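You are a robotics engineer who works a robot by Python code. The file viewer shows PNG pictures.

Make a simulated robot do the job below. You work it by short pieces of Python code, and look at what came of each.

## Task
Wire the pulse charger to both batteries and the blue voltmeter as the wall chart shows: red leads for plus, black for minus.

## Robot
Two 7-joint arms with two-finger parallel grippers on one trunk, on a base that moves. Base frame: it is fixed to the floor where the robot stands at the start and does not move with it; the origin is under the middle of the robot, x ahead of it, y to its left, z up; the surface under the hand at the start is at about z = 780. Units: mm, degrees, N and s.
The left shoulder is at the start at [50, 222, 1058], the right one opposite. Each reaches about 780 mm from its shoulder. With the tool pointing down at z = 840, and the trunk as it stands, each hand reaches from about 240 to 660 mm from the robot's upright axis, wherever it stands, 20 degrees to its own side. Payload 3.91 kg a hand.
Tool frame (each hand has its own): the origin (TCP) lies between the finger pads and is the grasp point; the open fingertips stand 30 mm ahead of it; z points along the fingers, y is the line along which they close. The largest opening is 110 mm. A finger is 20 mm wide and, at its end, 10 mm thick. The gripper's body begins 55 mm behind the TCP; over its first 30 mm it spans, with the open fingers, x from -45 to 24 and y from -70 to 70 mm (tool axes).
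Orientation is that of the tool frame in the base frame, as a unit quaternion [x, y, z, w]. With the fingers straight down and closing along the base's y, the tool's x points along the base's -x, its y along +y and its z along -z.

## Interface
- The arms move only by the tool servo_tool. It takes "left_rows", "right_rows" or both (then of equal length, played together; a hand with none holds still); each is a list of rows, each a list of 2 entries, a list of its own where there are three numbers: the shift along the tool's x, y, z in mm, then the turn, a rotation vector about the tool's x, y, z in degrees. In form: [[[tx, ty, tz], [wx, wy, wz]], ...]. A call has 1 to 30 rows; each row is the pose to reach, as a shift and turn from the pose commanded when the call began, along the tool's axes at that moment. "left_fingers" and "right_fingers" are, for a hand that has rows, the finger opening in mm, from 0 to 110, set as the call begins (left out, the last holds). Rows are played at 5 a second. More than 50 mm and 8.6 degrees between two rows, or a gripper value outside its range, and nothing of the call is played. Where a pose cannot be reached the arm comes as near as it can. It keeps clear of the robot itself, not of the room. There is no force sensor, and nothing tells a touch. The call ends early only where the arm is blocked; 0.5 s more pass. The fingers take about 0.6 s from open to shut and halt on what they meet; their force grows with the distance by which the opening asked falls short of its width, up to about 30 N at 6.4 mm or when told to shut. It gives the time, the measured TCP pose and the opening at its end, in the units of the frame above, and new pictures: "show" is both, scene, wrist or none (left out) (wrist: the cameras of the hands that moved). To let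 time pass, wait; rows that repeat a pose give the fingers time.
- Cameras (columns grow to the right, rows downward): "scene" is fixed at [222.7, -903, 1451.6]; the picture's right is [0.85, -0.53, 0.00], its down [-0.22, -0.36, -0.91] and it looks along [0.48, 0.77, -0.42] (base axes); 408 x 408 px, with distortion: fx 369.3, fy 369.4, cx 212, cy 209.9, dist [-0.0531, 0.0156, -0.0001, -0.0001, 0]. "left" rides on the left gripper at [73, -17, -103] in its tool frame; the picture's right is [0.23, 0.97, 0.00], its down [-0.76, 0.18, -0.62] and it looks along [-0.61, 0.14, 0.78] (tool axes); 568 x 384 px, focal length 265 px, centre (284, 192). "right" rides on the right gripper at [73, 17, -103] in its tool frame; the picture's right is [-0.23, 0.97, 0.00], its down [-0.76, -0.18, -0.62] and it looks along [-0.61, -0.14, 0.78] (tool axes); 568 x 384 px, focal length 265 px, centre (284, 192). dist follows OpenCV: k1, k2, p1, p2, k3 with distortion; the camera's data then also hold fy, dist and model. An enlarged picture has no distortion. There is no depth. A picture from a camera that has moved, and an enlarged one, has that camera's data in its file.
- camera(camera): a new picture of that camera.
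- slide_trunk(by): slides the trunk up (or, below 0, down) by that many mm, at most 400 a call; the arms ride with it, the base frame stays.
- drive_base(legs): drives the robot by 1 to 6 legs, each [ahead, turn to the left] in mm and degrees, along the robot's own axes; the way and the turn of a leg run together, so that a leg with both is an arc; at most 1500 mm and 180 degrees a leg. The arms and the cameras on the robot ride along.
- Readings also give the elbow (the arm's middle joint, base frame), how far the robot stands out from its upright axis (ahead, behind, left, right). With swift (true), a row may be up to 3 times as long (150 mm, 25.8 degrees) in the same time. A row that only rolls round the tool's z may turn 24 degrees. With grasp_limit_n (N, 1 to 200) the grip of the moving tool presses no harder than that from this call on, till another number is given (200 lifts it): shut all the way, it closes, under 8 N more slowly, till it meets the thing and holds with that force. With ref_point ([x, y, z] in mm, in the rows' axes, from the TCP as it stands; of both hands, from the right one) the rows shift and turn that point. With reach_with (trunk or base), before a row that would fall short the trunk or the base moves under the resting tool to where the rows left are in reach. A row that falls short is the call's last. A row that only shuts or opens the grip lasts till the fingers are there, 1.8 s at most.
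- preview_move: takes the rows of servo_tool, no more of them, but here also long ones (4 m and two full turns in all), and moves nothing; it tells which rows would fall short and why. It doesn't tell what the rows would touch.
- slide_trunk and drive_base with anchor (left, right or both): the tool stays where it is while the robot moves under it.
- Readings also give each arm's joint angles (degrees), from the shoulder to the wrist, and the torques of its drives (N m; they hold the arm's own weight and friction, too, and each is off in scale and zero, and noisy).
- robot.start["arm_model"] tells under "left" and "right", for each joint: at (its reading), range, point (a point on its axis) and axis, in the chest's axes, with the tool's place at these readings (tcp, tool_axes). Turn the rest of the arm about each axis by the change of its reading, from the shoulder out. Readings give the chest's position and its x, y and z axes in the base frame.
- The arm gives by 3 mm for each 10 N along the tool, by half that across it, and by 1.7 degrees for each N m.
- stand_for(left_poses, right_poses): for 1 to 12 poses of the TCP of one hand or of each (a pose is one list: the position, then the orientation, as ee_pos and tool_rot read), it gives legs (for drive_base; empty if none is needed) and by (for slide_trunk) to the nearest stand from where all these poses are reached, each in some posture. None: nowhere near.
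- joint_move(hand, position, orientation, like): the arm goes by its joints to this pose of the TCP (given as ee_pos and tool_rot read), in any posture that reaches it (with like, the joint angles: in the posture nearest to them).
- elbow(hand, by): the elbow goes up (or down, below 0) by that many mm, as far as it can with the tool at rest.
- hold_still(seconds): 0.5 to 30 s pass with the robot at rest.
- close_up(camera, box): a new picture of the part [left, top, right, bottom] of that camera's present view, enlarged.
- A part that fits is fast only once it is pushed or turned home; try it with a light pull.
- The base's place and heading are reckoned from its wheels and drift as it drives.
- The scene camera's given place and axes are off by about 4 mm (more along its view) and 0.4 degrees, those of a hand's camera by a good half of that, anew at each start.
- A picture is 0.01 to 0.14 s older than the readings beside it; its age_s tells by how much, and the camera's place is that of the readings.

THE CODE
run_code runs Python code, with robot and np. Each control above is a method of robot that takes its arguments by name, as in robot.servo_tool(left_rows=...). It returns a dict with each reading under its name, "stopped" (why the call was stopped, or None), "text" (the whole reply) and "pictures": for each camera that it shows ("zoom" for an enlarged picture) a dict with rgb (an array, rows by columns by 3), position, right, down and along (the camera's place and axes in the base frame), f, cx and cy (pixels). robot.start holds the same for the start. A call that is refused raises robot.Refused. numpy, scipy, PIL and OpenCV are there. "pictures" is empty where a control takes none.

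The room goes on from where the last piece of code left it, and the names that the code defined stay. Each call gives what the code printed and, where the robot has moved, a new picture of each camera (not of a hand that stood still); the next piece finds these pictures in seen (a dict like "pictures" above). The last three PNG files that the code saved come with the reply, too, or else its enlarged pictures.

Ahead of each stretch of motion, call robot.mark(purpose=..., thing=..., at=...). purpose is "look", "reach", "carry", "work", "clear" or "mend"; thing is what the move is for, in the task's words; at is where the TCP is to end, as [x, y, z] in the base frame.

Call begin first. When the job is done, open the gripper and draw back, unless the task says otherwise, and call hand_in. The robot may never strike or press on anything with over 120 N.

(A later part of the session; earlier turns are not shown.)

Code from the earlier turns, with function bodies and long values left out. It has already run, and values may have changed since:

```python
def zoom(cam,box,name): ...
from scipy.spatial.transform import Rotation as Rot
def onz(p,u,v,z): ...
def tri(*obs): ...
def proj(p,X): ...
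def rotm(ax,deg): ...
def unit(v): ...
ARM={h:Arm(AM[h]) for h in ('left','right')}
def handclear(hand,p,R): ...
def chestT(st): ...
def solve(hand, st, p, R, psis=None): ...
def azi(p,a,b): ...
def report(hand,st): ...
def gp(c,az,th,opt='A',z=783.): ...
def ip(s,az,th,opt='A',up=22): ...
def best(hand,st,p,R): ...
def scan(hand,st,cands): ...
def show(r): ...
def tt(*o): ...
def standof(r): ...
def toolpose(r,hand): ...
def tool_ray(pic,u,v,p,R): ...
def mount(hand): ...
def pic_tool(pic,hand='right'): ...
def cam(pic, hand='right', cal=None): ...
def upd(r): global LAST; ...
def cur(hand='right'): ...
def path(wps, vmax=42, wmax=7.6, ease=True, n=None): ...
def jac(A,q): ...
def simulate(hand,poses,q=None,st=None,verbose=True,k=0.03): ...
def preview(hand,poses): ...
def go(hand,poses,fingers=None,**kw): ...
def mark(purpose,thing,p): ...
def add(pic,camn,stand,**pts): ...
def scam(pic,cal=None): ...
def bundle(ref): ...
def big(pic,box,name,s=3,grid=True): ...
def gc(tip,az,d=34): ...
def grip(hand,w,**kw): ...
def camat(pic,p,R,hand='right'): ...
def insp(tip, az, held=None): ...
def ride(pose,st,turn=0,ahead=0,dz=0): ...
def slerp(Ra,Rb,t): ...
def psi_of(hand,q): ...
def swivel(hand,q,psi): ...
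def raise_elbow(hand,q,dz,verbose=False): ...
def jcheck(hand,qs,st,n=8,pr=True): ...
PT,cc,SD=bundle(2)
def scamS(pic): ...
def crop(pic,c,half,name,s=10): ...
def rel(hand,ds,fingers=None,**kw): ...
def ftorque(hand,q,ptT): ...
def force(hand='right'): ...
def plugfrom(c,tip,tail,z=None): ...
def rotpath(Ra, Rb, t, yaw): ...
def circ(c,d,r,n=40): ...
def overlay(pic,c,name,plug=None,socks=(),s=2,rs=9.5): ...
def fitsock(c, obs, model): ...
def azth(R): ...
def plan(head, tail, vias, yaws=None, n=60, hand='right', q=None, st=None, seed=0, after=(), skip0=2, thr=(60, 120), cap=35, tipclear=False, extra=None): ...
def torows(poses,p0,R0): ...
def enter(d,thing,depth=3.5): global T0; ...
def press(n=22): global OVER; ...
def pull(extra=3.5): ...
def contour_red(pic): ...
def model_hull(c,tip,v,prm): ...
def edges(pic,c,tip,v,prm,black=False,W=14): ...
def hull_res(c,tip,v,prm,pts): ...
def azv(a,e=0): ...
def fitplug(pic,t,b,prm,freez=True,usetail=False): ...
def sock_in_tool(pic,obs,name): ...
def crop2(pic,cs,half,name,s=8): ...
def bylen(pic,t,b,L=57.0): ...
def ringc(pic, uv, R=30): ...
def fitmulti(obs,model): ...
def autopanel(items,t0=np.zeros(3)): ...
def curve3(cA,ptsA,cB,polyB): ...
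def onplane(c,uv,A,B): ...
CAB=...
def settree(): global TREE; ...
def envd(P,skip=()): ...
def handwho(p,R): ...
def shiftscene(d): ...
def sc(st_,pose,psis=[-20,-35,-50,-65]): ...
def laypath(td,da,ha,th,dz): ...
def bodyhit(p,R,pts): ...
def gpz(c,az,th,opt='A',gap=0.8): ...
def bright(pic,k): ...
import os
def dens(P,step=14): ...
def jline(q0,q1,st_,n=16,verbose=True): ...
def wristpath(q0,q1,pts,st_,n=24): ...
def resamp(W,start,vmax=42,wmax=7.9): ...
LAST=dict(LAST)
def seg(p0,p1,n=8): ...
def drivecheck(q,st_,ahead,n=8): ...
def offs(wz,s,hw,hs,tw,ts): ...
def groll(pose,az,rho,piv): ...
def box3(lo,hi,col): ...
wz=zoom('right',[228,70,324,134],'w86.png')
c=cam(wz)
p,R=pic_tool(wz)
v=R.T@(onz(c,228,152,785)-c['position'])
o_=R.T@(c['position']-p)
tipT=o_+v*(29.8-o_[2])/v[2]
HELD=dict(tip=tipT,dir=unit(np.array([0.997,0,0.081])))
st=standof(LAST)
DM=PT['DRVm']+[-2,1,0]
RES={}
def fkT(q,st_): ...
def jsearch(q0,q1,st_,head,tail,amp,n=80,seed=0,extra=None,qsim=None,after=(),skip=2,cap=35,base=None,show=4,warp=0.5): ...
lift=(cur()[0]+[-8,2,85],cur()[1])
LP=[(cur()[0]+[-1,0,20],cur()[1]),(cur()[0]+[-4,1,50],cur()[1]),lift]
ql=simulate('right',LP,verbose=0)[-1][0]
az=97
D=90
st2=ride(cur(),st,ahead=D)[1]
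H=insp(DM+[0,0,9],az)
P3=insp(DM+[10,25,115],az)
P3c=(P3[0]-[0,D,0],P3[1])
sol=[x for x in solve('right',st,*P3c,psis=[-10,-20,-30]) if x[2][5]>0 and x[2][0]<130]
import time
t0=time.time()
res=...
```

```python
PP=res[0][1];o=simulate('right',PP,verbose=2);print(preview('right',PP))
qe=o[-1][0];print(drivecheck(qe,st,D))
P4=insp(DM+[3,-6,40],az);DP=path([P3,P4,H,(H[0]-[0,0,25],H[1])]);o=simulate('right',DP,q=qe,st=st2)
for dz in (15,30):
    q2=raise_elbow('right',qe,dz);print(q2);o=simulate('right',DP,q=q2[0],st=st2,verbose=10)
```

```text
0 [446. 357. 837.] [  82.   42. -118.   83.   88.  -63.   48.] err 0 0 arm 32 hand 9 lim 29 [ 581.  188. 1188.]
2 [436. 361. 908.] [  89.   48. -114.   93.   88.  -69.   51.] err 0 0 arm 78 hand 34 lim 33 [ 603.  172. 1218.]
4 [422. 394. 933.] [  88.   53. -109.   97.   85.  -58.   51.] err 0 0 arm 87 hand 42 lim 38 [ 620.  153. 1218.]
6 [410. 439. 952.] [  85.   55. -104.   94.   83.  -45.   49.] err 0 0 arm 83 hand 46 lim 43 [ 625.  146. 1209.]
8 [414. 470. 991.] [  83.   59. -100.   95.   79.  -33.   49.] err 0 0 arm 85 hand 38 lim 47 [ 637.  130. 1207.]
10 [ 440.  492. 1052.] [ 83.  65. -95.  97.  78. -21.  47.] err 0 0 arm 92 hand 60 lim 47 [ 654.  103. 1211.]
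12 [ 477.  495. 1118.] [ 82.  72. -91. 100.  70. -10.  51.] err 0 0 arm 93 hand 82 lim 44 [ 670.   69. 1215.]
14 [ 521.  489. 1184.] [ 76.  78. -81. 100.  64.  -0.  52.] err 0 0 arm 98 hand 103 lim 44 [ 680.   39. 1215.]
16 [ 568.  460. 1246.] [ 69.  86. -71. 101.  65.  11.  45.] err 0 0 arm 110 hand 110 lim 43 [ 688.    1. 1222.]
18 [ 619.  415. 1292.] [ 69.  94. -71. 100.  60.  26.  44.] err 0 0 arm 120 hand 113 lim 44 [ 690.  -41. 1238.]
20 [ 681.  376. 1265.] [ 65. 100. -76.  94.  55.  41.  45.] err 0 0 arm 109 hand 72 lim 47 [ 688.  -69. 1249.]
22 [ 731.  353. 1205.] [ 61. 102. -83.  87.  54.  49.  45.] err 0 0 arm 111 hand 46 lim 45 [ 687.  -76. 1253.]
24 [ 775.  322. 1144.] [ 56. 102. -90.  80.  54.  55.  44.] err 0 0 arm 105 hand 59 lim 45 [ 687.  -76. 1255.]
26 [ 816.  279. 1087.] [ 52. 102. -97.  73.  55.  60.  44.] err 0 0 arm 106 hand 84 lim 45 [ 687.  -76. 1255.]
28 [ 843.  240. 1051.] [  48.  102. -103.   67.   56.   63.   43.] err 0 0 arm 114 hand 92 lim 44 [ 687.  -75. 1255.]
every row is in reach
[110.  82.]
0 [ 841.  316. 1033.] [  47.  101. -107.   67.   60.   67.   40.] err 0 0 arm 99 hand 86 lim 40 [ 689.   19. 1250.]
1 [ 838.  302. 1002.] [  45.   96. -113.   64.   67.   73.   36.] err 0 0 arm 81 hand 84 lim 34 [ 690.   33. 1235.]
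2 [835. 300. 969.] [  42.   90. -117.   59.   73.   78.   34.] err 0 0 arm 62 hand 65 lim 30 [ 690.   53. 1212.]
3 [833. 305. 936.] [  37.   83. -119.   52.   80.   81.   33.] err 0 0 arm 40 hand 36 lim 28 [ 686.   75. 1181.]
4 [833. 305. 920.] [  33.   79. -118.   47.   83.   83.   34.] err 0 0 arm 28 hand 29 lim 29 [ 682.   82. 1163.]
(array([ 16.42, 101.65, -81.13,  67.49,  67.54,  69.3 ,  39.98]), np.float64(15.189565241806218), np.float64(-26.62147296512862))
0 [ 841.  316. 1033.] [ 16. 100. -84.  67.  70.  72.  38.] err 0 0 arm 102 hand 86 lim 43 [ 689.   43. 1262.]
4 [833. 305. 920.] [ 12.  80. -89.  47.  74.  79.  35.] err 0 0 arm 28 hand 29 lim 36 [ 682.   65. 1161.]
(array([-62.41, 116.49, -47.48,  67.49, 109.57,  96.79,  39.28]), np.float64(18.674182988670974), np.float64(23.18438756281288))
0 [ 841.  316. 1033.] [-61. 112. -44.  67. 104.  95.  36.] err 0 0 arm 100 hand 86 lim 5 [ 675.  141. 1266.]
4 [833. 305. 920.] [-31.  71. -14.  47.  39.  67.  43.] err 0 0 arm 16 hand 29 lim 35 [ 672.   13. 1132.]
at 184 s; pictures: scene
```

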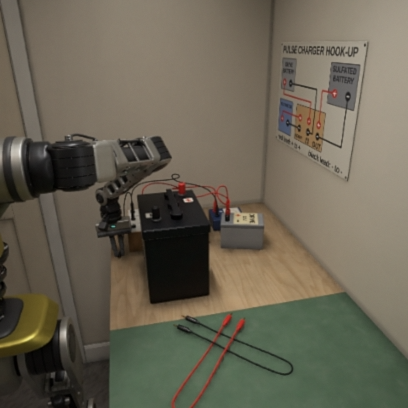

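```python
mark('carry','black lead to DRIVE battery minus',H[0]);r=go('right',PP)
s=zoom('scene',[110,120,270,280],'s87.png')
print(drivecheck(np.array(LAST['right_joint angles']),standof(LAST),D))
```

```text
t 190.5 stop None at [ 841.3  238.4 1048.6] err [-1.5 -1.5 -2.8] 0.3 open 11.3 q [20.3, 101.9, -84.2, 68.5, 66.8, 68.8, 39.8] elb [ 691.  -50. 1269.] chest z 1229.1
s87.png (408, 408, 3) {'position': array([ 222.7, -903. , 1451.6]), 'right': array([ 0.85, -0.53,  0.  ]), 'down': array([-0.22, -0.36, -0.91]), 'along': array([ 0.48,  0.77, -0.42]), 'f': 935.7, 'cx': 260.2, 'cy': 229.2, 'age_s': 0.053}
[110.  81.]
at 191 s; pictures: scene, right, s87.png
```

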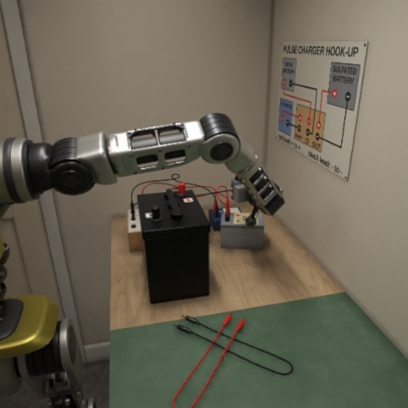

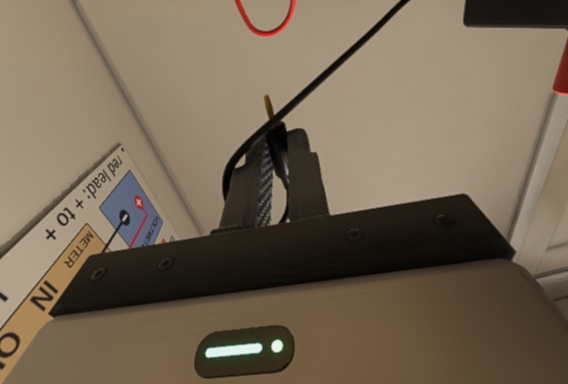

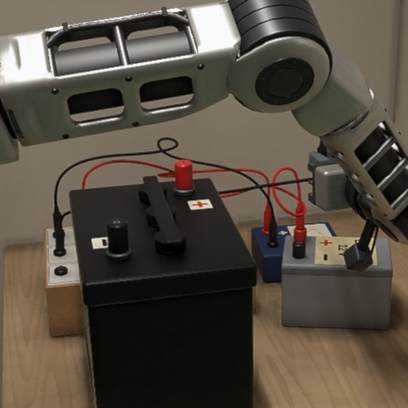

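```python
wz=zoom('right',[190,70,370,230],'w88.png');s=zoom('scene',[110,185,178,253],'s88.png');s2=zoom('scene',[195,160,275,240],'s89.png')
```

```text
w88.png (384, 568, 3) {'position': array([ 833.2, -152.8,  985. ]), 'right': array([-0.95,  0.22,  0.23]), 'down': array([ 0.06, -0.59,  0.81]), 'along': array([0.32, 0.78, 0.54]), 'f': 636.9, 'cx': 293.6, 'cy': 292.8, 'age_s': 0.025}
s88.png (408, 408, 3) {'position': array([ 222.7, -903. , 1451.6]), 'right': array([ 0.85, -0.53,  0.  ]), 'down': array([-0.22, -0.36, -0.91]), 'along': array([ 0.48,  0.77, -0.42]), 'f': 2201.2, 'cx': 610.9, 'cy': 149.3, 'age_s': 0.054}
s89.png (408, 408, 3) {'position': array([ 222.7, -903. , 1451.6]), 'right': array([ 0.85, -0.53,  0.  ]), 'down': array([-0.22, -0.36, -0.91]), 'along': array([ 0.48,  0.77, -0.42]), 'f': 1879.4, 'cx': 86.5, 'cy': 254.4, 'age_s': 0.044}
at 195 s; pictures: w88.png, s88.png, s89.png
```

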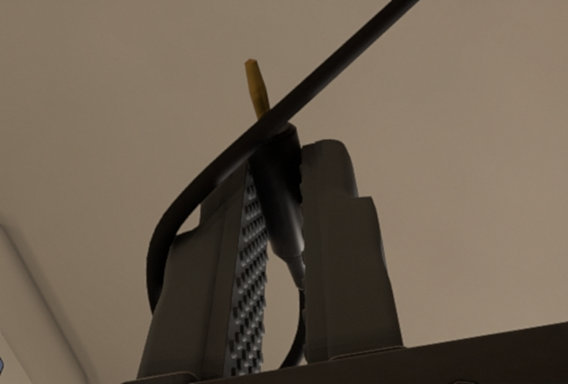

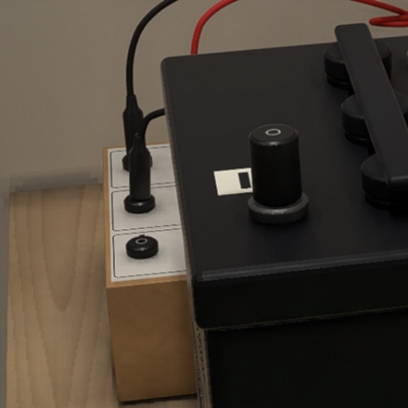

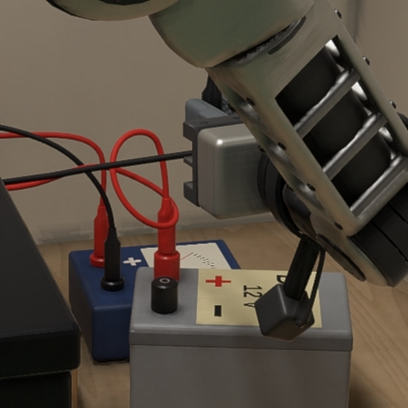

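```python
c=cam(wz);p,R=pic_tool(wz);print(proj(c,p+R@HELD['tip']),proj(c,p+R@(HELD['tip']-HELD['dir']*57)))
r=upd(robot.drive_base(legs=[[D,0]]));st=standof(LAST);print(r['stopped'],st,cur()[0])
wz=zoom('right',[190,0,370,230],'w90.png');s2=zoom('scene',[195,160,275,240],'s90.png')
```

```text
[251.7   60.58] [309.1  281.34]
None (np.float64(171.72916101644705), np.float64(2.2147813858715266), np.float64(89.81346884271628), np.float64(1228.6)) [ 843.23  328.19 1050.5 ]
w90.png (384, 568, 3) {'position': array([863.8, -66.6, 986. ]), 'right': array([-0.95,  0.23,  0.23]), 'down': array([ 0.06, -0.58,  0.81]), 'along': array([0.32, 0.78, 0.54]), 'f': 443.1, 'cx': 290.7, 'cy': 320.6, 'age_s': 0.035}
s90.png (408, 408, 3) {'position': array([ 222.7, -903. , 1451.6]), 'right': array([ 0.85, -0.53,  0.  ]), 'down': array([-0.22, -0.36, -0.91]), 'along': array([ 0.48,  0.77, -0.42]), 'f': 1879.4, 'cx': 86.5, 'cy': 254.4, 'age_s': 0.054}
at 201 s; pictures: scene, right, left, w90.png, s90.png
```

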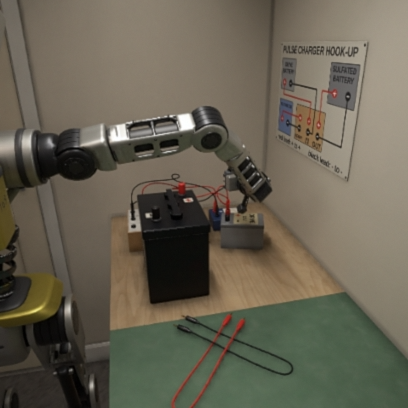

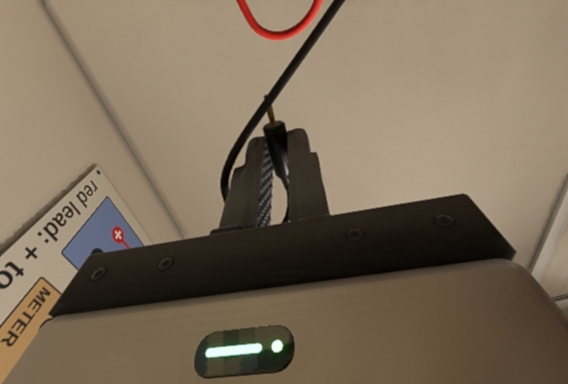

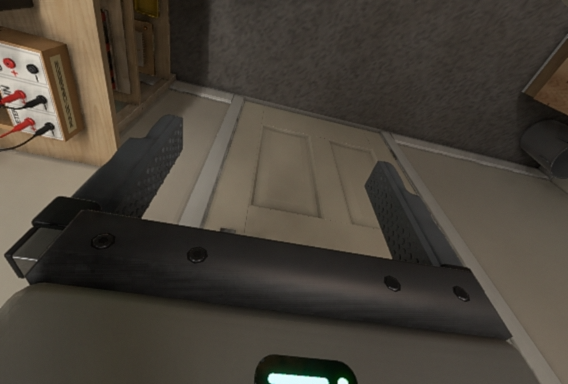

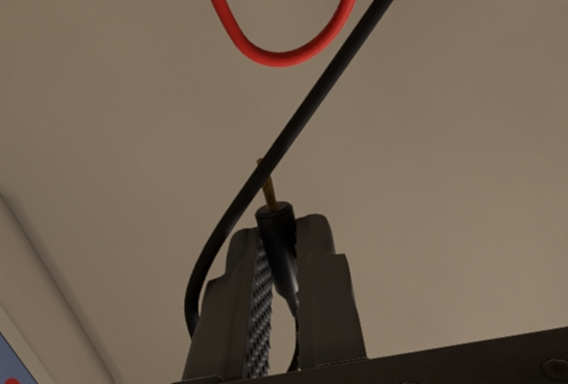

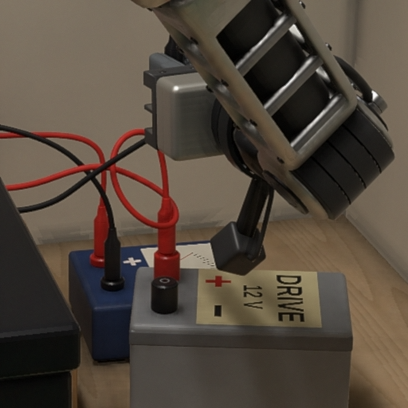

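```python
cS=scamS(s2);print(proj(cS,PT['DRVm']))
from scipy.spatial import ConvexHull
def vis(pose,cS,X):
    p,R=pose;V=np.array([proj(cS,p+R@np.array([x,y,z])) for x in (-24,24) for y in (-53,53) for z in (-54,-105)]);h=ConvexHull(V).equations
    return (h[:,:2]@proj(cS,X)+h[:,2]).max()
for az in (100,104,107,110,113):
    for up in (9,30):
        pz=insp(DM+[0,0,up],az);print(az,up,round(vis(pz,cS,DM+[0,0,up]),1),round(vis(pz,cS,DM),1),[(int(x[1]),x[2].round().tolist(),round(x[4])) for x in solve('right',st,*pz,psis=[-20]) if x[2][5]>0 and x[2][0]<130])
wz=zoom('right',[228,80,348,220],'w91.png');c=cam(wz);p,R=pic_tool(wz)
wb=dict(wz);wb['rgb']=np.clip(wz['rgb'].astype(float)**0.6*255**0.4,0,255).astype(np.uint8);overlay(wb,c,'w91.png',(p+R@HELD['tip'],R@HELD['dir']))
```

```text
[163.83 280.68]
100 9 -17.7 -17.2 [(-20, [1.0, 84.0, -73.0, 50.0, 67.0, 79.0, 37.0], 47)]
100 30 -17.7 -12.0 [(-20, [-23.0, 88.0, -50.0, 55.0, 68.0, 78.0, 37.0], 64)]
104 9 -7.0 -6.5 [(-20, [9.0, 81.0, -81.0, 42.0, 64.0, 83.0, 42.0], 47)]
104 30 -6.9 -5.1 [(-20, [7.0, 86.0, -79.0, 48.0, 64.0, 82.0, 41.0], 63)]
107 9 1.0 1.6 [(-20, [13.0, 78.0, -85.0, 35.0, 62.0, 87.0, 46.0], 43)]
107 30 1.1 3.0 [(-20, [14.0, 83.0, -86.0, 42.0, 62.0, 86.0, 44.0], 63)]
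110 9 9.0 9.6 [(-20, [15.0, 73.0, -88.0, 25.0, 60.0, 92.0, 50.0], 31)]
110 30 9.2 11.2 [(-20, [17.0, 80.0, -89.0, 34.0, 60.0, 89.0, 48.0], 58)]
113 9 17.1 17.7 []
113 30 17.3 19.4 [(-20, [19.0, 75.0, -91.0, 24.0, 58.0, 94.0, 53.0], 45)]
w91.png (384, 568, 3) {'position': array([863.8, -66.6, 986. ]), 'right': array([-0.95,  0.23,  0.23]), 'down': array([ 0.06, -0.58,  0.81]), 'along': array([0.32, 0.78, 0.54]), 'f': 727.9, 'cx': 273.0, 'cy': 307.2, 'age_s': 0.035}
at 201 s; pictures: w91.png
```

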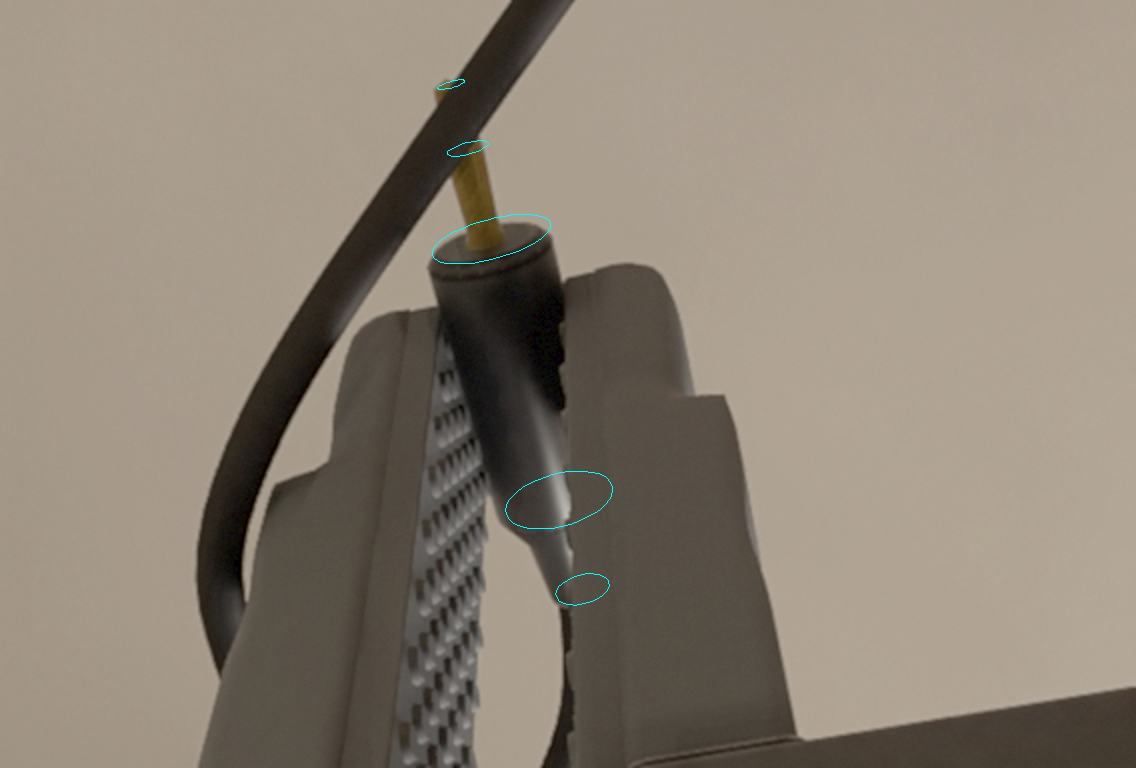

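```python
P4=insp(DM+[0,-2,22],110);PP=path([cur(),insp(DM+[4,-4,62],106),P4],vmax=25,wmax=4)
o=simulate('right',PP);print(preview('right',PP))
r=go('right',PP+[P4])
wz=zoom('right',[208,20,328,140],'w92.png');s=zoom('scene',[195,178,263,246],'s92.png')
```

```text
0 [ 843.  318. 1038.] [ 19. 100. -86.  65.  66.  73.  40.] err 0 0 arm 108 hand 87 lim 42 [ 691.   41. 1259.]
1 [ 842.  305. 1017.] [ 18.  95. -88.  58.  65.  80.  42.] err 0 0 arm 99 hand 89 lim 35 [ 692.   49. 1235.]
2 [841. 302. 994.] [ 17.  89. -89.  48.  63.  85.  44.] err 0 0 arm 84 hand 86 lim 30 [ 691.   58. 1205.]
3 [839. 303. 970.] [ 16.  82. -89.  38.  61.  88.  46.] err 0 0 arm 64 hand 62 lim 27 [ 686.   68. 1170.]
4 [839. 304. 958.] [ 16.  78. -89.  32.  60.  90.  48.] err 0 0 arm 49 hand 51 lim 25 [ 681.   74. 1150.]
every row is in reach
t 202.1 stop None at [837.3 305.  958. ] err [-1.4  0.6 -0.4] 0.2 open 11.3 q [16.1, 77.9, -89.1, 31.7, 60.4, 90.4, 48.4] elb [ 682.   76. 1151.] chest z 1230.1
w92.png (384, 568, 3) {'position': array([875.7, -93.7, 893.2]), 'right': array([-0.97,  0.  ,  0.23]), 'down': array([ 0.19, -0.55,  0.81]), 'along': array([0.13, 0.83, 0.54]), 'f': 849.3, 'cx': 335.2, 'cy': 550.4, 'age_s': 0.051}
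s92.png (408, 408, 3) {'position': array([ 222.7, -903. , 1451.6]), 'right': array([ 0.85, -0.53,  0.  ]), 'down': array([-0.22, -0.36, -0.91]), 'along': array([ 0.48,  0.77, -0.42]), 'f': 2212.3, 'cx': 101.9, 'cy': 191.3, 'age_s': 0.036}
at 202 s; pictures: scene, right, w92.png, s92.png
```

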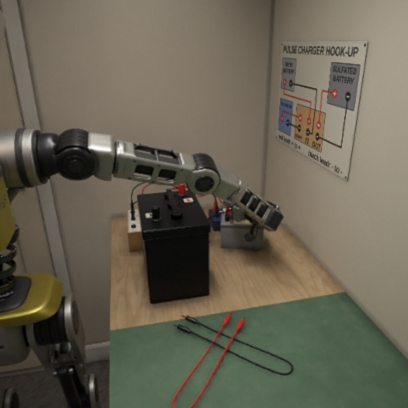

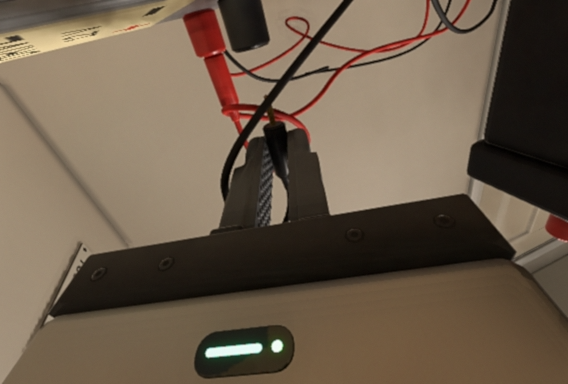

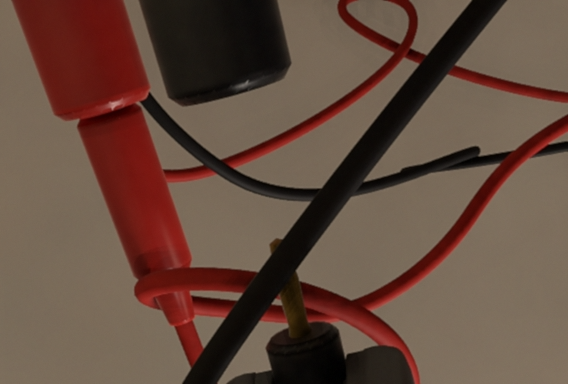

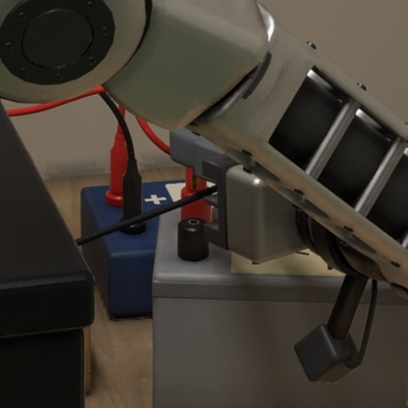

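```python
sb=dict(s);sb['rgb']=np.clip(s['rgb'].astype(float)**0.7*255**0.3,0,255).astype(np.uint8);crop(sb,(192,200),42,'c92.png',10)
wp=zoom('right',[200,10,296,74],'w93.png');wt=zoom('right',[228,70,324,134],'w94.png')
```

```text
w93.png (384, 568, 3) {'position': array([875.7, -93.7, 893.2]), 'right': array([-0.97,  0.  ,  0.23]), 'down': array([ 0.19, -0.55,  0.81]), 'along': array([0.13, 0.83, 0.54]), 'f': 1570.2, 'cx': 497.0, 'cy': 1079.5, 'age_s': 0.051}
w94.png (384, 568, 3) {'position': array([875.7, -93.7, 893.2]), 'right': array([-0.97,  0.  ,  0.23]), 'down': array([ 0.19, -0.55,  0.81]), 'along': array([0.13, 0.83, 0.54]), 'f': 1570.2, 'cx': 331.3, 'cy': 724.5, 'age_s': 0.051}
at 202 s; pictures: c92.png, w93.png, w94.png
```

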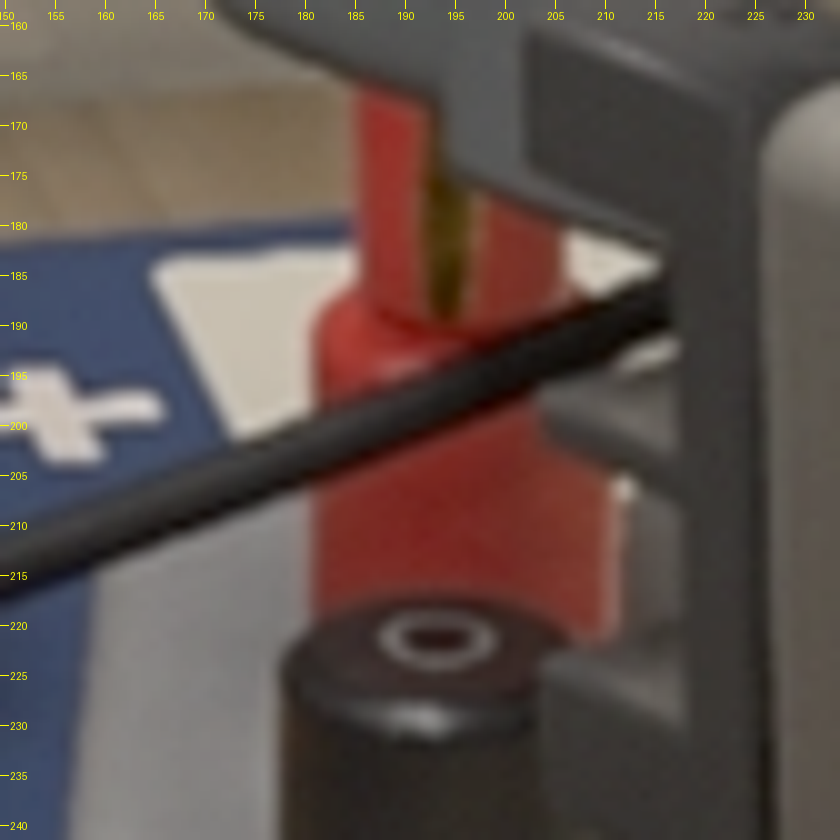

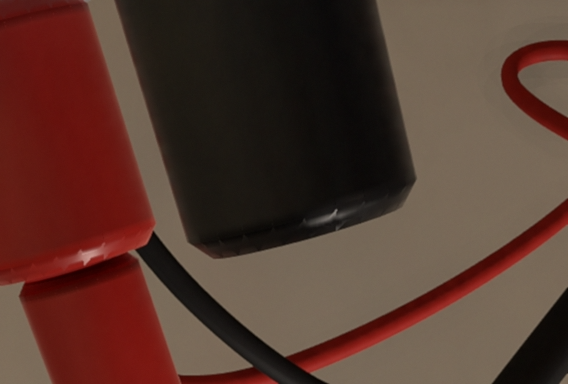

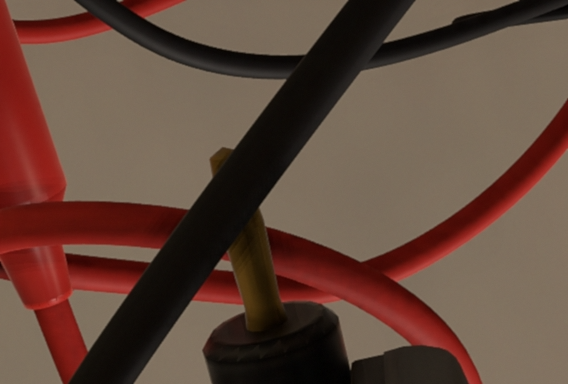

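```python
cS=scamS(s);cp=cam(wp);ct=cam(wt);p,R=pic_tool(wt)
H_=tri((cp,309,232),(cS,193.2,221.3));T_=tri((ct,224,153),(cS,194,189.3));print(H_,T_,H_[0]-T_[0],'held',p+R@HELD['tip'],R.T@(T_[0]-p))
print('post dia',np.hypot(226,62)/1570*((H_[0]-cp['position'])@cp['along']),'scene',30.5/2212*((H_[0]-cS['position'])@cS['along']))
cz=cam(zoom('right',[208,20,328,140],'w92.png'));os.remove('w92.png')
cv=curve3(cz,[(200,380),(260,290),(300,238),(360,165),(420,85),(485,5)],cS,[(230,180),(215,187),(200,194),(180,202),(150,214),(78,243)])
```

```text
(array([829.76, 329.29, 903.32]), array([1.66, 1.66])) (array([829.46, 328.38, 924.33]), array([1.68, 1.68])) [  0.3    0.91 -21.01] held [827.1  331.3  924.02] [30.94 -0.87 26.24]
post dia 18.14215520595008 scene 17.72136663747869
w92.png (384, 568, 3) {'position': array([875.7, -93.7, 893.2]), 'right': array([-0.97,  0.  ,  0.23]), 'down': array([ 0.19, -0.55,  0.81]), 'along': array([0.13, 0.83, 0.54]), 'f': 849.3, 'cx': 335.2, 'cy': 550.4, 'age_s': 0.051}
[847. 314. 935.] 0.1; [834. 320. 927.] 0.1; [826. 323. 923.] 0.0; [813. 327. 916.] 0.1; [799. 332. 909.] 0.2; [785. 336. 902.] 0.6;
at 202 s; pictures: 477_zoom.png
```

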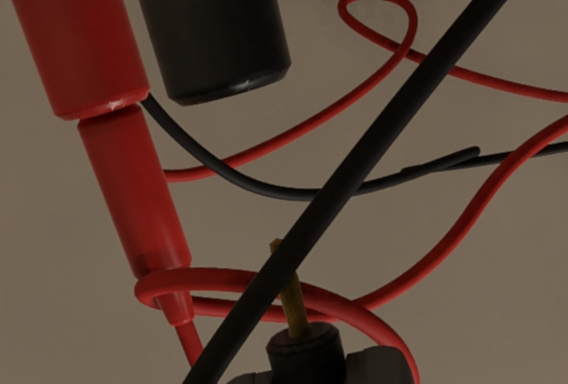

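```python
HELD['tip']=np.array([30.95,-0.3,28.3]);p,R=cur();tip=p+R@HELD['tip'];hole=tip+(H_[0]-T_[0]);az0=azth(R)[0]+180;print(tip,hole,az0,azth(R))
def yawabout(pose,tip,ang,d):
    Q=rotm([0,0,1],ang);return tip+np.array(d)+Q@(pose[0]-tip),Q@pose[1]
dd=hole-tip
PP=[yawabout((p,R),tip,-14*u,[dd[0]*u,dd[1]*u,-15*v]) for u,v in ((0.3,0.1),(0.65,0.35),(0.9,0.7),(1,1),(1,1))]
o=simulate('right',PP+[(PP[-1][0]-[0,0,22],PP[-1][1])])
r=go('right',PP)
wt=zoom('right',[222,55,342,135],'w95.png');s=zoom('scene',[195,178,263,246],'s95.png')
```

```text
[828.68 329.12 924.81] [828.99 330.03 903.8 ] 110.18488232716828 (np.float64(-69.81511767283172), np.float64(175.24577937145122))
0 [836. 305. 956.] [ 14.  82. -89.  42.  64.  86.  43.] err 0 0 arm 57 hand 50 lim 29 [ 687.   68. 1173.]
1 [834. 305. 953.] [ 13.  85. -88.  51.  69.  81.  37.] err 0 0 arm 54 hand 47 lim 34 [ 690.   63. 1187.]
2 [832. 304. 948.] [ 12.  86. -88.  55.  73.  79.  34.] err 0 0 arm 50 hand 44 lim 36 [ 691.   62. 1193.]
3 [832. 305. 943.] [ 11.  86. -88.  56.  75.  78.  32.] err 0 0 arm 46 hand 41 lim 37 [ 690.   62. 1192.]
4 [832. 305. 943.] [ 11.  86. -88.  56.  75.  78.  32.] err 0 0 arm 46 hand 41 lim 37 [ 690.   61. 1192.]
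5 [832. 305. 921.] [ 11.  82. -88.  51.  75.  79.  33.] err 0 0 arm 30 hand 30 lim 36 [ 686.   66. 1168.]
t 203.3 stop None at [832.4 305.  943.7] err [0.9 0.5 0.7] 0.2 open 11.3 q [12.0, 85.9, -88.3, 55.2, 74.6, 77.9, 33.0] elb [ 692.   61. 1189.] chest z 1230.1
w95.png (384, 568, 3) {'position': array([846.3, -86.5, 878.4]), 'right': array([-0.95,  0.23,  0.23]), 'down': array([ 0.05, -0.59,  0.81]), 'along': array([0.32, 0.78, 0.54]), 'f': 1256.2, 'cx': 293.5, 'cy': 651.1, 'age_s': 0.02}
s95.png (408, 408, 3) {'position': array([ 222.7, -903. , 1451.6]), 'right': array([ 0.85, -0.53,  0.  ]), 'down': array([-0.22, -0.36, -0.91]), 'along': array([ 0.48,  0.77, -0.42]), 'f': 2212.3, 'cx': 101.9, 'cy': 191.3, 'age_s': 0.038}
at 203 s; pictures: scene, right, w95.png, s95.png
```

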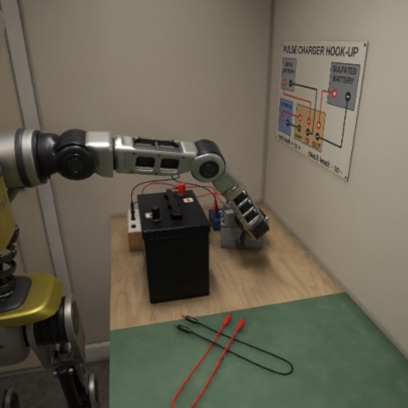

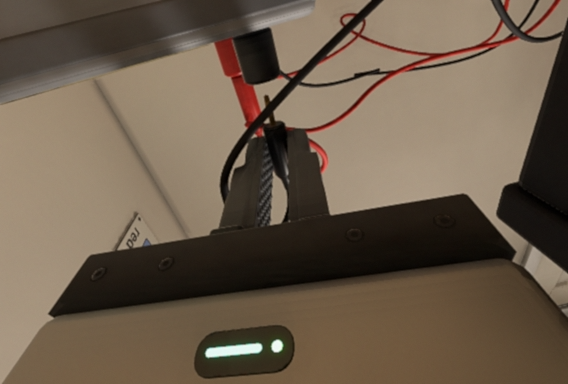

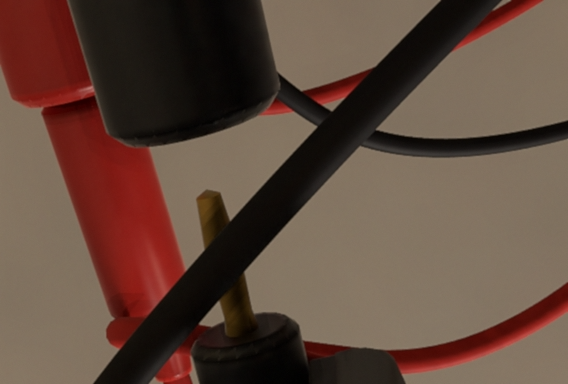

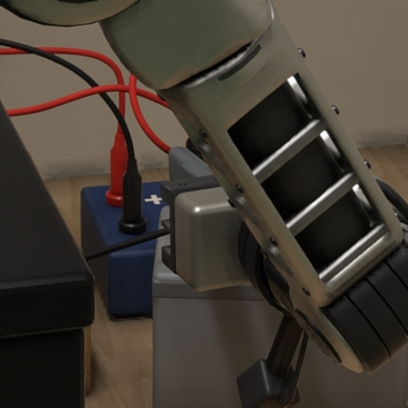

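```python
def bysize(c,e1,e2,top,dia):
    m=(np.array(e1)+e2)/2;w=np.linalg.norm(np.array(e1)-e2);dep=dia*c['f']/w
    return c['position']+dep*(c['along']+c['right']*(top[0]-c['cx'])/c['f']+c['down']*(top[1]-c['cy'])/c['f'])
c=cam(wt);p,R=pic_tool(wt)
Hn=bysize(c,(106,130),(279,85),(197,123),18.14)
dep=(T_[0]-ct['position'])@ct['along'];Tn=c['position']+dep*(c['along']+c['right']*(208.5-c['cx'])/c['f']+c['down']*(194-c['cy'])/c['f'])
print(Hn,Tn,Hn-Tn,'kin',hole-(p+R@HELD['tip']),hole-(cur()[0]+cur()[1]@HELD['tip']))
print(proj(c,Tn-[0,0,6]),proj(c,Tn-[0,0,7]))
```

```text
[829.13 328.28 901.97] [829.87 329.18 909.15] [-0.74 -0.9  -7.18] kin [-1.49 -0.48 -6.06] [-0.86 -0.57 -6.79]
[192.93 135.21] [190.25 125.12]
at 203 s; pictures: none, as the robot has not moved
```

```python
r=enter([-0.8,-0.6,-6.8],'black plug into DRIVE battery minus')
wt=zoom('right',[222,55,342,135],'w96.png')
```

```text
t 204.4 stop None moved [  0.    1.7 -10.4] at [832.5 306.7 933.3] open 11.3 tq [0.69, 19.98, 1.29, -2.33, 0.08, 0.56, 0.04]
F 2.9
w96.png (384, 568, 3) {'position': array([844.3, -85.3, 868.1]), 'right': array([-0.94,  0.24,  0.23]), 'down': array([ 0.05, -0.59,  0.81]), 'along': array([0.33, 0.77, 0.55]), 'f': 1256.2, 'cx': 293.5, 'cy': 651.1, 'age_s': 0.038}
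at 204 s; pictures: scene, right, w96.png
```

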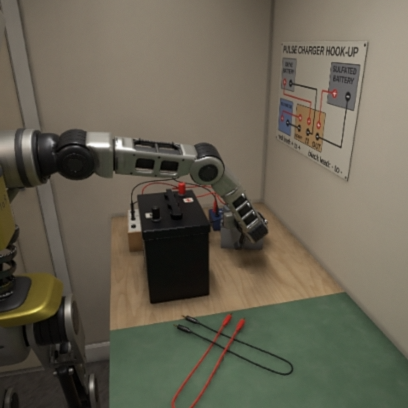

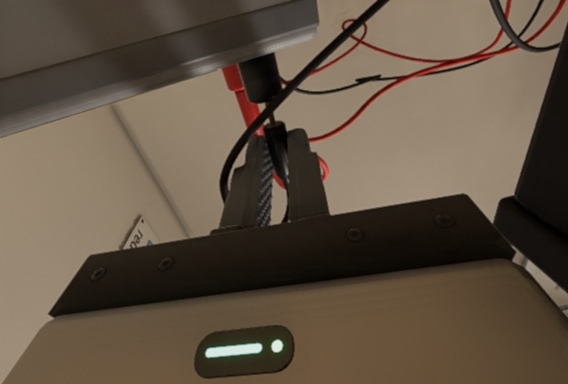

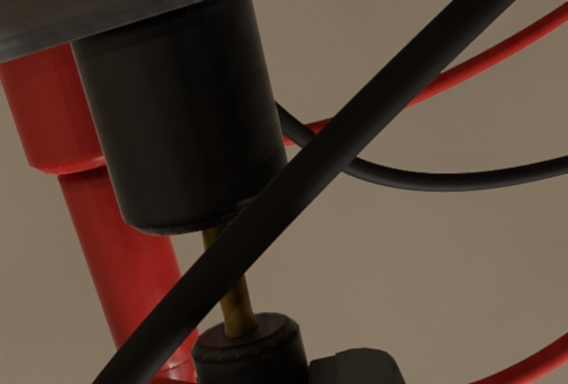

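```python
r=press(22)
wt=zoom('right',[222,70,342,150],'w97.png')
```

```text
t 205.3 stop None moved [ -0.1  -1.4 -13.9] at [832.3 305.3 919.4] open 11.3 tq [-2.51, 11.53, -2.66, -1.26, -0.72, -2.09, -0.01]
F 18.7 over 8.100000000000023
w97.png (384, 568, 3) {'position': array([845.5, -84.5, 852.6]), 'right': array([-0.95,  0.23,  0.22]), 'down': array([ 0.04, -0.6 ,  0.8 ]), 'along': array([0.32, 0.76, 0.56]), 'f': 1256.2, 'cx': 293.5, 'cy': 580.1, 'age_s': 0.023}
at 205 s; pictures: scene, right, w97.png
```

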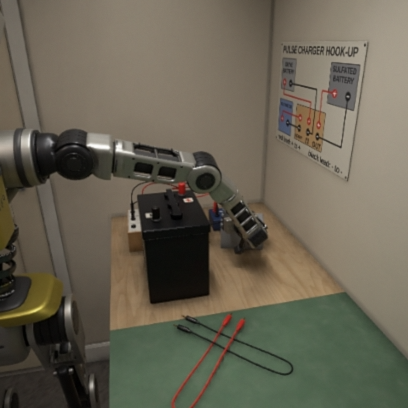

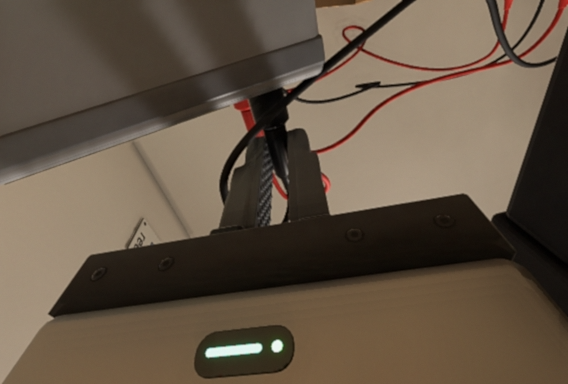

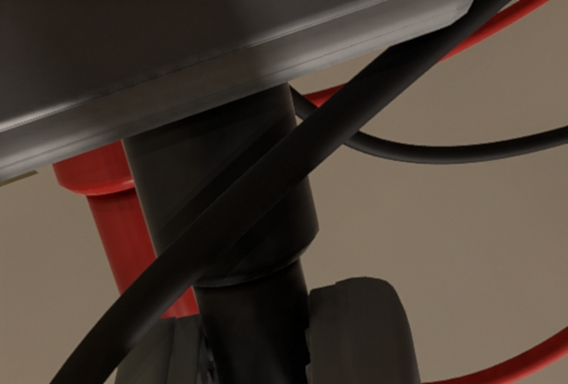

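```python
r=pull(2.5)
wt=zoom('right',[222,70,342,150],'w98.png')
sM=zoom('scene',[150,268,300,408],'s98.png')
sB=zoom('scene',[130,170,218,258],'s99.png')
```

```text
t 206.0 stop None moved [-1.1 -0.7  0.1] at [831.2 304.6 919.5] open 11.3 tq [0.9, 22.0, 1.47, -2.12, 0.12, 0.91, 0.04]
F 0.3
w98.png (384, 568, 3) {'position': array([845.1, -84.9, 855.5]), 'right': array([-0.94,  0.24,  0.23]), 'down': array([ 0.04, -0.59,  0.81]), 'along': array([0.33, 0.77, 0.54]), 'f': 1256.2, 'cx': 293.5, 'cy': 580.1, 'age_s': 0.025}
s98.png (408, 408, 3) {'position': array([ 222.7, -903. , 1451.6]), 'right': array([ 0.85, -0.53,  0.  ]), 'down': array([-0.22, -0.36, -0.91]), 'along': array([ 0.48,  0.77, -0.42]), 'f': 987.6, 'cx': 168.3, 'cy': -143.4, 'age_s': 0.043}
s99.png (408, 408, 3) {'position': array([ 222.7, -903. , 1451.6]), 'right': array([ 0.85, -0.53,  0.  ]), 'down': array([-0.22, -0.36, -0.91]), 'along': array([ 0.48,  0.77, -0.42]), 'f': 1706.3, 'cx': 380.2, 'cy': 184.9, 'age_s': 0.043}
at 206 s; pictures: scene, right, w98.png, s98.png, s99.png
```

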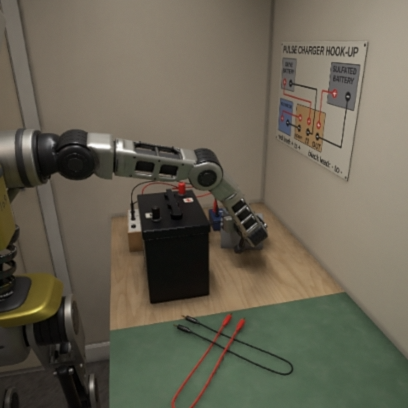

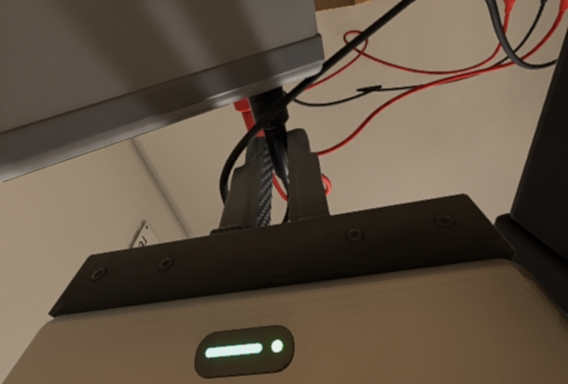

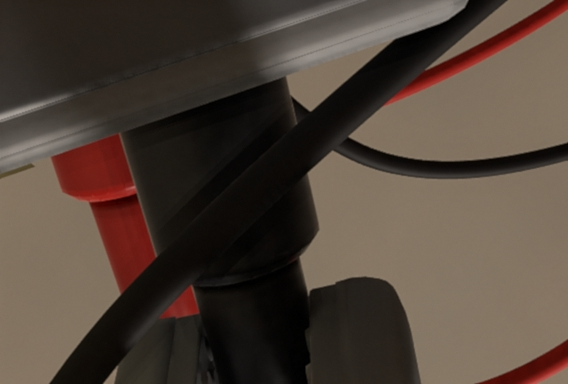

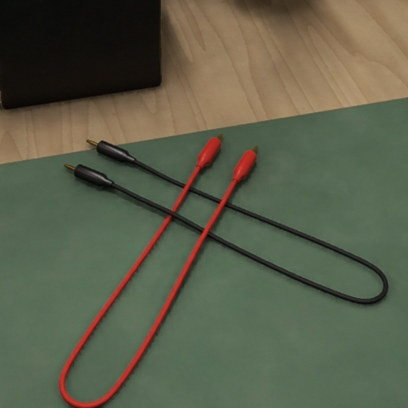

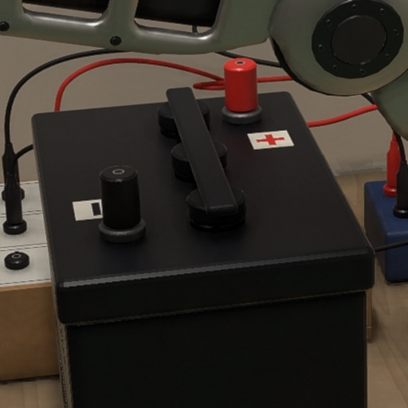

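```python
cM=scamS(sM)
for n,t_,b_ in [('RA1',(221,135),(197,171)),('RA2',(256,146),(235,182)),('BB1',(64,166),(113,185)),('BB2',(86,141),(135,161))]: print(n,plugfrom(cM,t_,b_))
CAB['4']=dens([[512,464,870],[512,464,935],[540,455,975],[600,420,950],[700,370,900],[790,335,885],[845,315,925],[850,335,975],[830,331,950],[830,331,905]]);settree()
st=standof(LAST);c3=gc([768.3,-59.3],50)
def fam(st_,pose,psis=[-20,-35,-50,-65,-80,-95],mx=135):
    s=[x for x in solve('right',st_,*pose,psis=psis) if x[3]>6 and x[2][0]<mx];s.sort(key=lambda x:-min(x[4],50)-min(x[3],25))
    return (int(s[0][1]),s[0][2].round().astype(int).tolist(),round(s[0][4])) if s else None
for opt,th in [('A',46),('A',60),('B',78)]:
    g=gpz(c3,50,th,opt)
    for b in (0,-100,-200,-300,-400,-500): print(opt,th,b,fam((171,b,90,st[3]),g))
HA=dict(tip=np.array([17,0,49.]),dir=np.array([np.sin(np.radians(46)),0,np.cos(np.radians(46))]))
for az in (-60,-30,0,30,60,90):
    pz=insp(PT['BIGp']+[0,0,-15],az,HA);print('BIG+',az,handwho(*pz))
    for b in (0,-100,-200,-300,-400): print('    ',b,fam((171,b,90,st[3]),pz))
```

```text
RA1 (array([739.51, -33.5 ]), np.float64(49.484067337115874), np.float64(57.36796744384519))
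RA2 (array([768.41, -57.56]), np.float64(50.30926737549613), np.float64(55.32199391515539))
BB1 (array([579.64, -39.06]), np.float64(138.08317667532026), np.float64(54.938190601625195))
BB2 (array([606.31,  -9.03]), np.float64(135.85672433578233), np.float64(57.49878666971602))
A 46 0 (-95, [-60, -4, 67, 86, 105, -42, 106], 118)
A 46 -100 (-95, [-60, 1, 56, 99, 85, -30, 133], 118)
A 46 -200 (-95, [-59, 13, 44, 105, -133, 23, 1], 118)
A 46 -300 (-20, [55, 95, -131, 105, -33, -44, -26], 118)
A 46 -400 (-50, [-36, 82, -19, 98, -9, -37, -58], 118)
A 46 -500 (-65, [23, 75, -66, 85, 10, -36, -76], 118)
A 60 0 None
A 60 -100 None
A 60 -200 (-20, [64, 110, -140, 106, -34, -23, -34], 148)
A 60 -300 (-20, [-8, 99, -66, 104, -16, -26, -33], 148)
A 60 -400 (-50, [-21, 88, -31, 95, 28, -28, -86], 148)
A 60 -500 (-65, [42, 75, -81, 79, 47, -34, -107], 148)
B 78 0 None
B 78 -100 (-50, [88, 137, -139, 100, 77, -28, 10], 129)
B 78 -200 (-20, [37, 106, -111, 101, 51, -8, 73], 129)
B 78 -300 (-35, [20, 98, -81, 96, 74, -20, 55], 129)
B 78 -400 (-65, [-9, 82, -29, 83, 75, -43, 43], 129)
B 78 -500 (-80, [37, 68, -61, 62, 76, -53, 35], 129)
BIG+ -60 [(45, 'pp', 49), (59, 'handle', 49)]
     0 (-35, [-32, 136, -2, 101, -65, 93, -17], 165)
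     -100 None
     -200 None
     -300 None
     -400 None
BIG+ -30 [(45, 'pp', 51), (59, 'handle', 49)]
     0 (-50, [-22, 126, 2, 120, -90, 97, -23], 161)
     -100 (-50, [-46, 131, 23, 97, 92, -99, 149], 161)
     -200 None
     -300 None
     -400 None
BIG+ 0 [(44, 'pp', 51), (59, 'handle', 49)]
     0 None
     -100 (-50, [-30, 128, 10, 118, 75, -87, 137], 164)
     -200 (-65, [120, 54, -133, 93, 68, -97, 124], 152)
     -300 (-65, [104, 38, -121, 59, 68, -92, 110], 141)
     -400 None
BIG+ 30 [(47, 'pp', 49), (59, 'handle', 49)]
     0 None
     -100 (-50, [-5, 125, -15, 133, 55, -68, 121], 125)
     -200 (-65, [-40, 116, 27, 111, 56, -78, 108], 125)
     -300 (-80, [101, 58, -108, 85, 50, -82, 93], 124)
     -400 (-80, [94, 36, -102, 46, 54, -72, 79], 122)
BIG+ 60 [(32, 'pm', 42), (46, 'pp', 51)]
     0 None
     -100 (-35, [7, 138, -42, 135, 27, -28, 119], 118)
     -200 (-65, [-3, 110, -12, 117, 52, -49, 81], 118)
     -300 (-95, [76, 73, -73, 95, 48, -66, 59], 118)
     -400 (-95, [85, 53, -82, 65, 52, -59, 50], 118)
BIG+ 90 [(45, 'pp', 51), (54, 'handle', 42)]
     0 None
     -100 (-65, [50, 124, -69, 123, 98, -21, 3], 139)
     -200 (-65, [18, 110, -36, 109, 92, -24, 15], 139)
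     -300 (-95, [68, 80, -65, 88, 79, -47, 10], 139)
     -400 (-95, [84, 59, -81, 58, 87, -46, -2], 139)
at 206 s; pictures: none, as the robot has not moved
```

```python
p,R=cur();RET=path([(p,R),(p-R[:,2]*30+[0,0,2],R),(p-R[:,2]*62+[0,0,14],R)],vmax=22);o=simulate('right',RET)
mark('clear','black plug in DRIVE battery minus',RET[-1][0]);r=grip('right',20);r=go('right',RET)
print(drivecheck(np.array(LAST['right_joint angles']),standof(LAST),-340))
wt=zoom('right',[190,40,370,220],'w100.png')
```

```text
0 [833. 292. 921.] [  9.  82. -88.  52.  77.  80.  32.] err 0 0 arm 30 hand 34 lim 35 [ 687.   61. 1169.]
1 [835. 271. 925.] [  6.  84. -90.  53.  79.  84.  32.] err 0 0 arm 35 hand 48 lim 31 [ 689.   57. 1175.]
2 [837. 251. 933.] [  3.  85. -91.  54.  81.  87.  31.] err 0 0 arm 42 hand 61 lim 28 [ 690.   54. 1185.]
3 [837. 243. 938.] [  2.  86. -91.  55.  82.  89.  31.] err 0 0 arm 46 hand 67 lim 26 [ 691.   53. 1190.]
open 20.3 [831.66 303.23 921.8 ] None
t 207.8 stop None at [836.7 245.3 939.2] err [-0.8  2.2  0.8] 0.2 open 20.1 q [2.0, 86.3, -91.1, 55.2, 82.2, 88.4, 31.2] elb [ 692.   54. 1190.] chest z 1229.5
[46. 67.]
w100.png (384, 568, 3) {'position': array([ 830.6, -143.3,  874.9]), 'right': array([-0.94,  0.24,  0.23]), 'down': array([ 0.04, -0.59,  0.81]), 'along': array([0.33, 0.77, 0.54]), 'f': 566.2, 'cx': 292.5, 'cy': 324.3, 'age_s': 0.028}
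at 208 s; pictures: scene, right, w100.png
```

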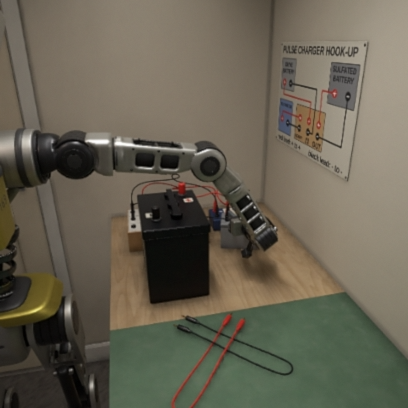

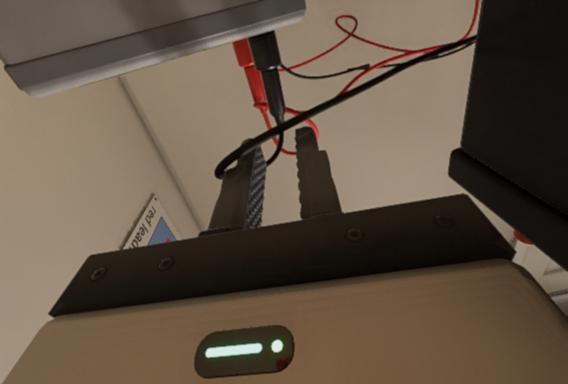

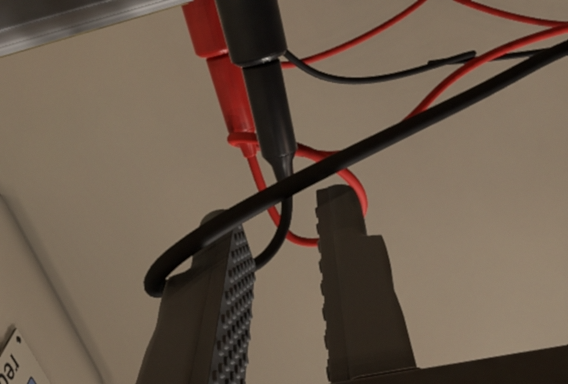

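```python
p,R=cur();ax=np.array([1.,0.1,0])
W=[(p+np.array([-28,-22,6])*u,rotm(ax,-14*u)@R) for u in (0.25,0.55,0.85,1)];print(W[-1][1][:,2],R[:,2]);o=simulate('right',W)
mark('clear','black lead at DRIVE battery minus',W[-1][0]);r=go('right',W)
wt=zoom('right',[190,40,370,220],'w101.png')
```

```text
[-0.09  0.94 -0.32] [-0.1   0.99 -0.08]
0 [830. 240. 941.] [  2.  90. -91.  61.  81.  86.  29.] err 0 0 arm 52 hand 74 lim 29 [ 692.   52. 1210.]
1 [821. 233. 942.] [  1.  94. -92.  67.  79.  82.  27.] err 0 0 arm 56 hand 65 lim 33 [ 693.   52. 1231.]
2 [813. 227. 944.] [  0.  98. -92.  73.  78.  79.  25.] err 0 0 arm 61 hand 57 lim 36 [ 692.   52. 1251.]
3 [809. 223. 945.] [ -0. 100. -91.  76.  77.  77.  24.] err 0 0 arm 60 hand 52 lim 38 [ 691.   52. 1260.]
t 209.0 stop None at [809.4 221.5 944.7] err [ 0.7 -1.8 -0.5] 0.2 open 20.3 q [0.0, 99.7, -91.8, 75.4, 77.1, 77.1, 24.7] elb [ 692.   51. 1258.] chest z 1229.5
w101.png (384, 568, 3) {'position': array([ 793.5, -169.1,  908. ]), 'right': array([-0.93,  0.29,  0.22]), 'down': array([ 0.1 , -0.38,  0.92]), 'along': array([0.35, 0.88, 0.32]), 'f': 566.2, 'cx': 292.5, 'cy': 324.3, 'age_s': 0.046}
at 209 s; pictures: scene, right, w101.png
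```

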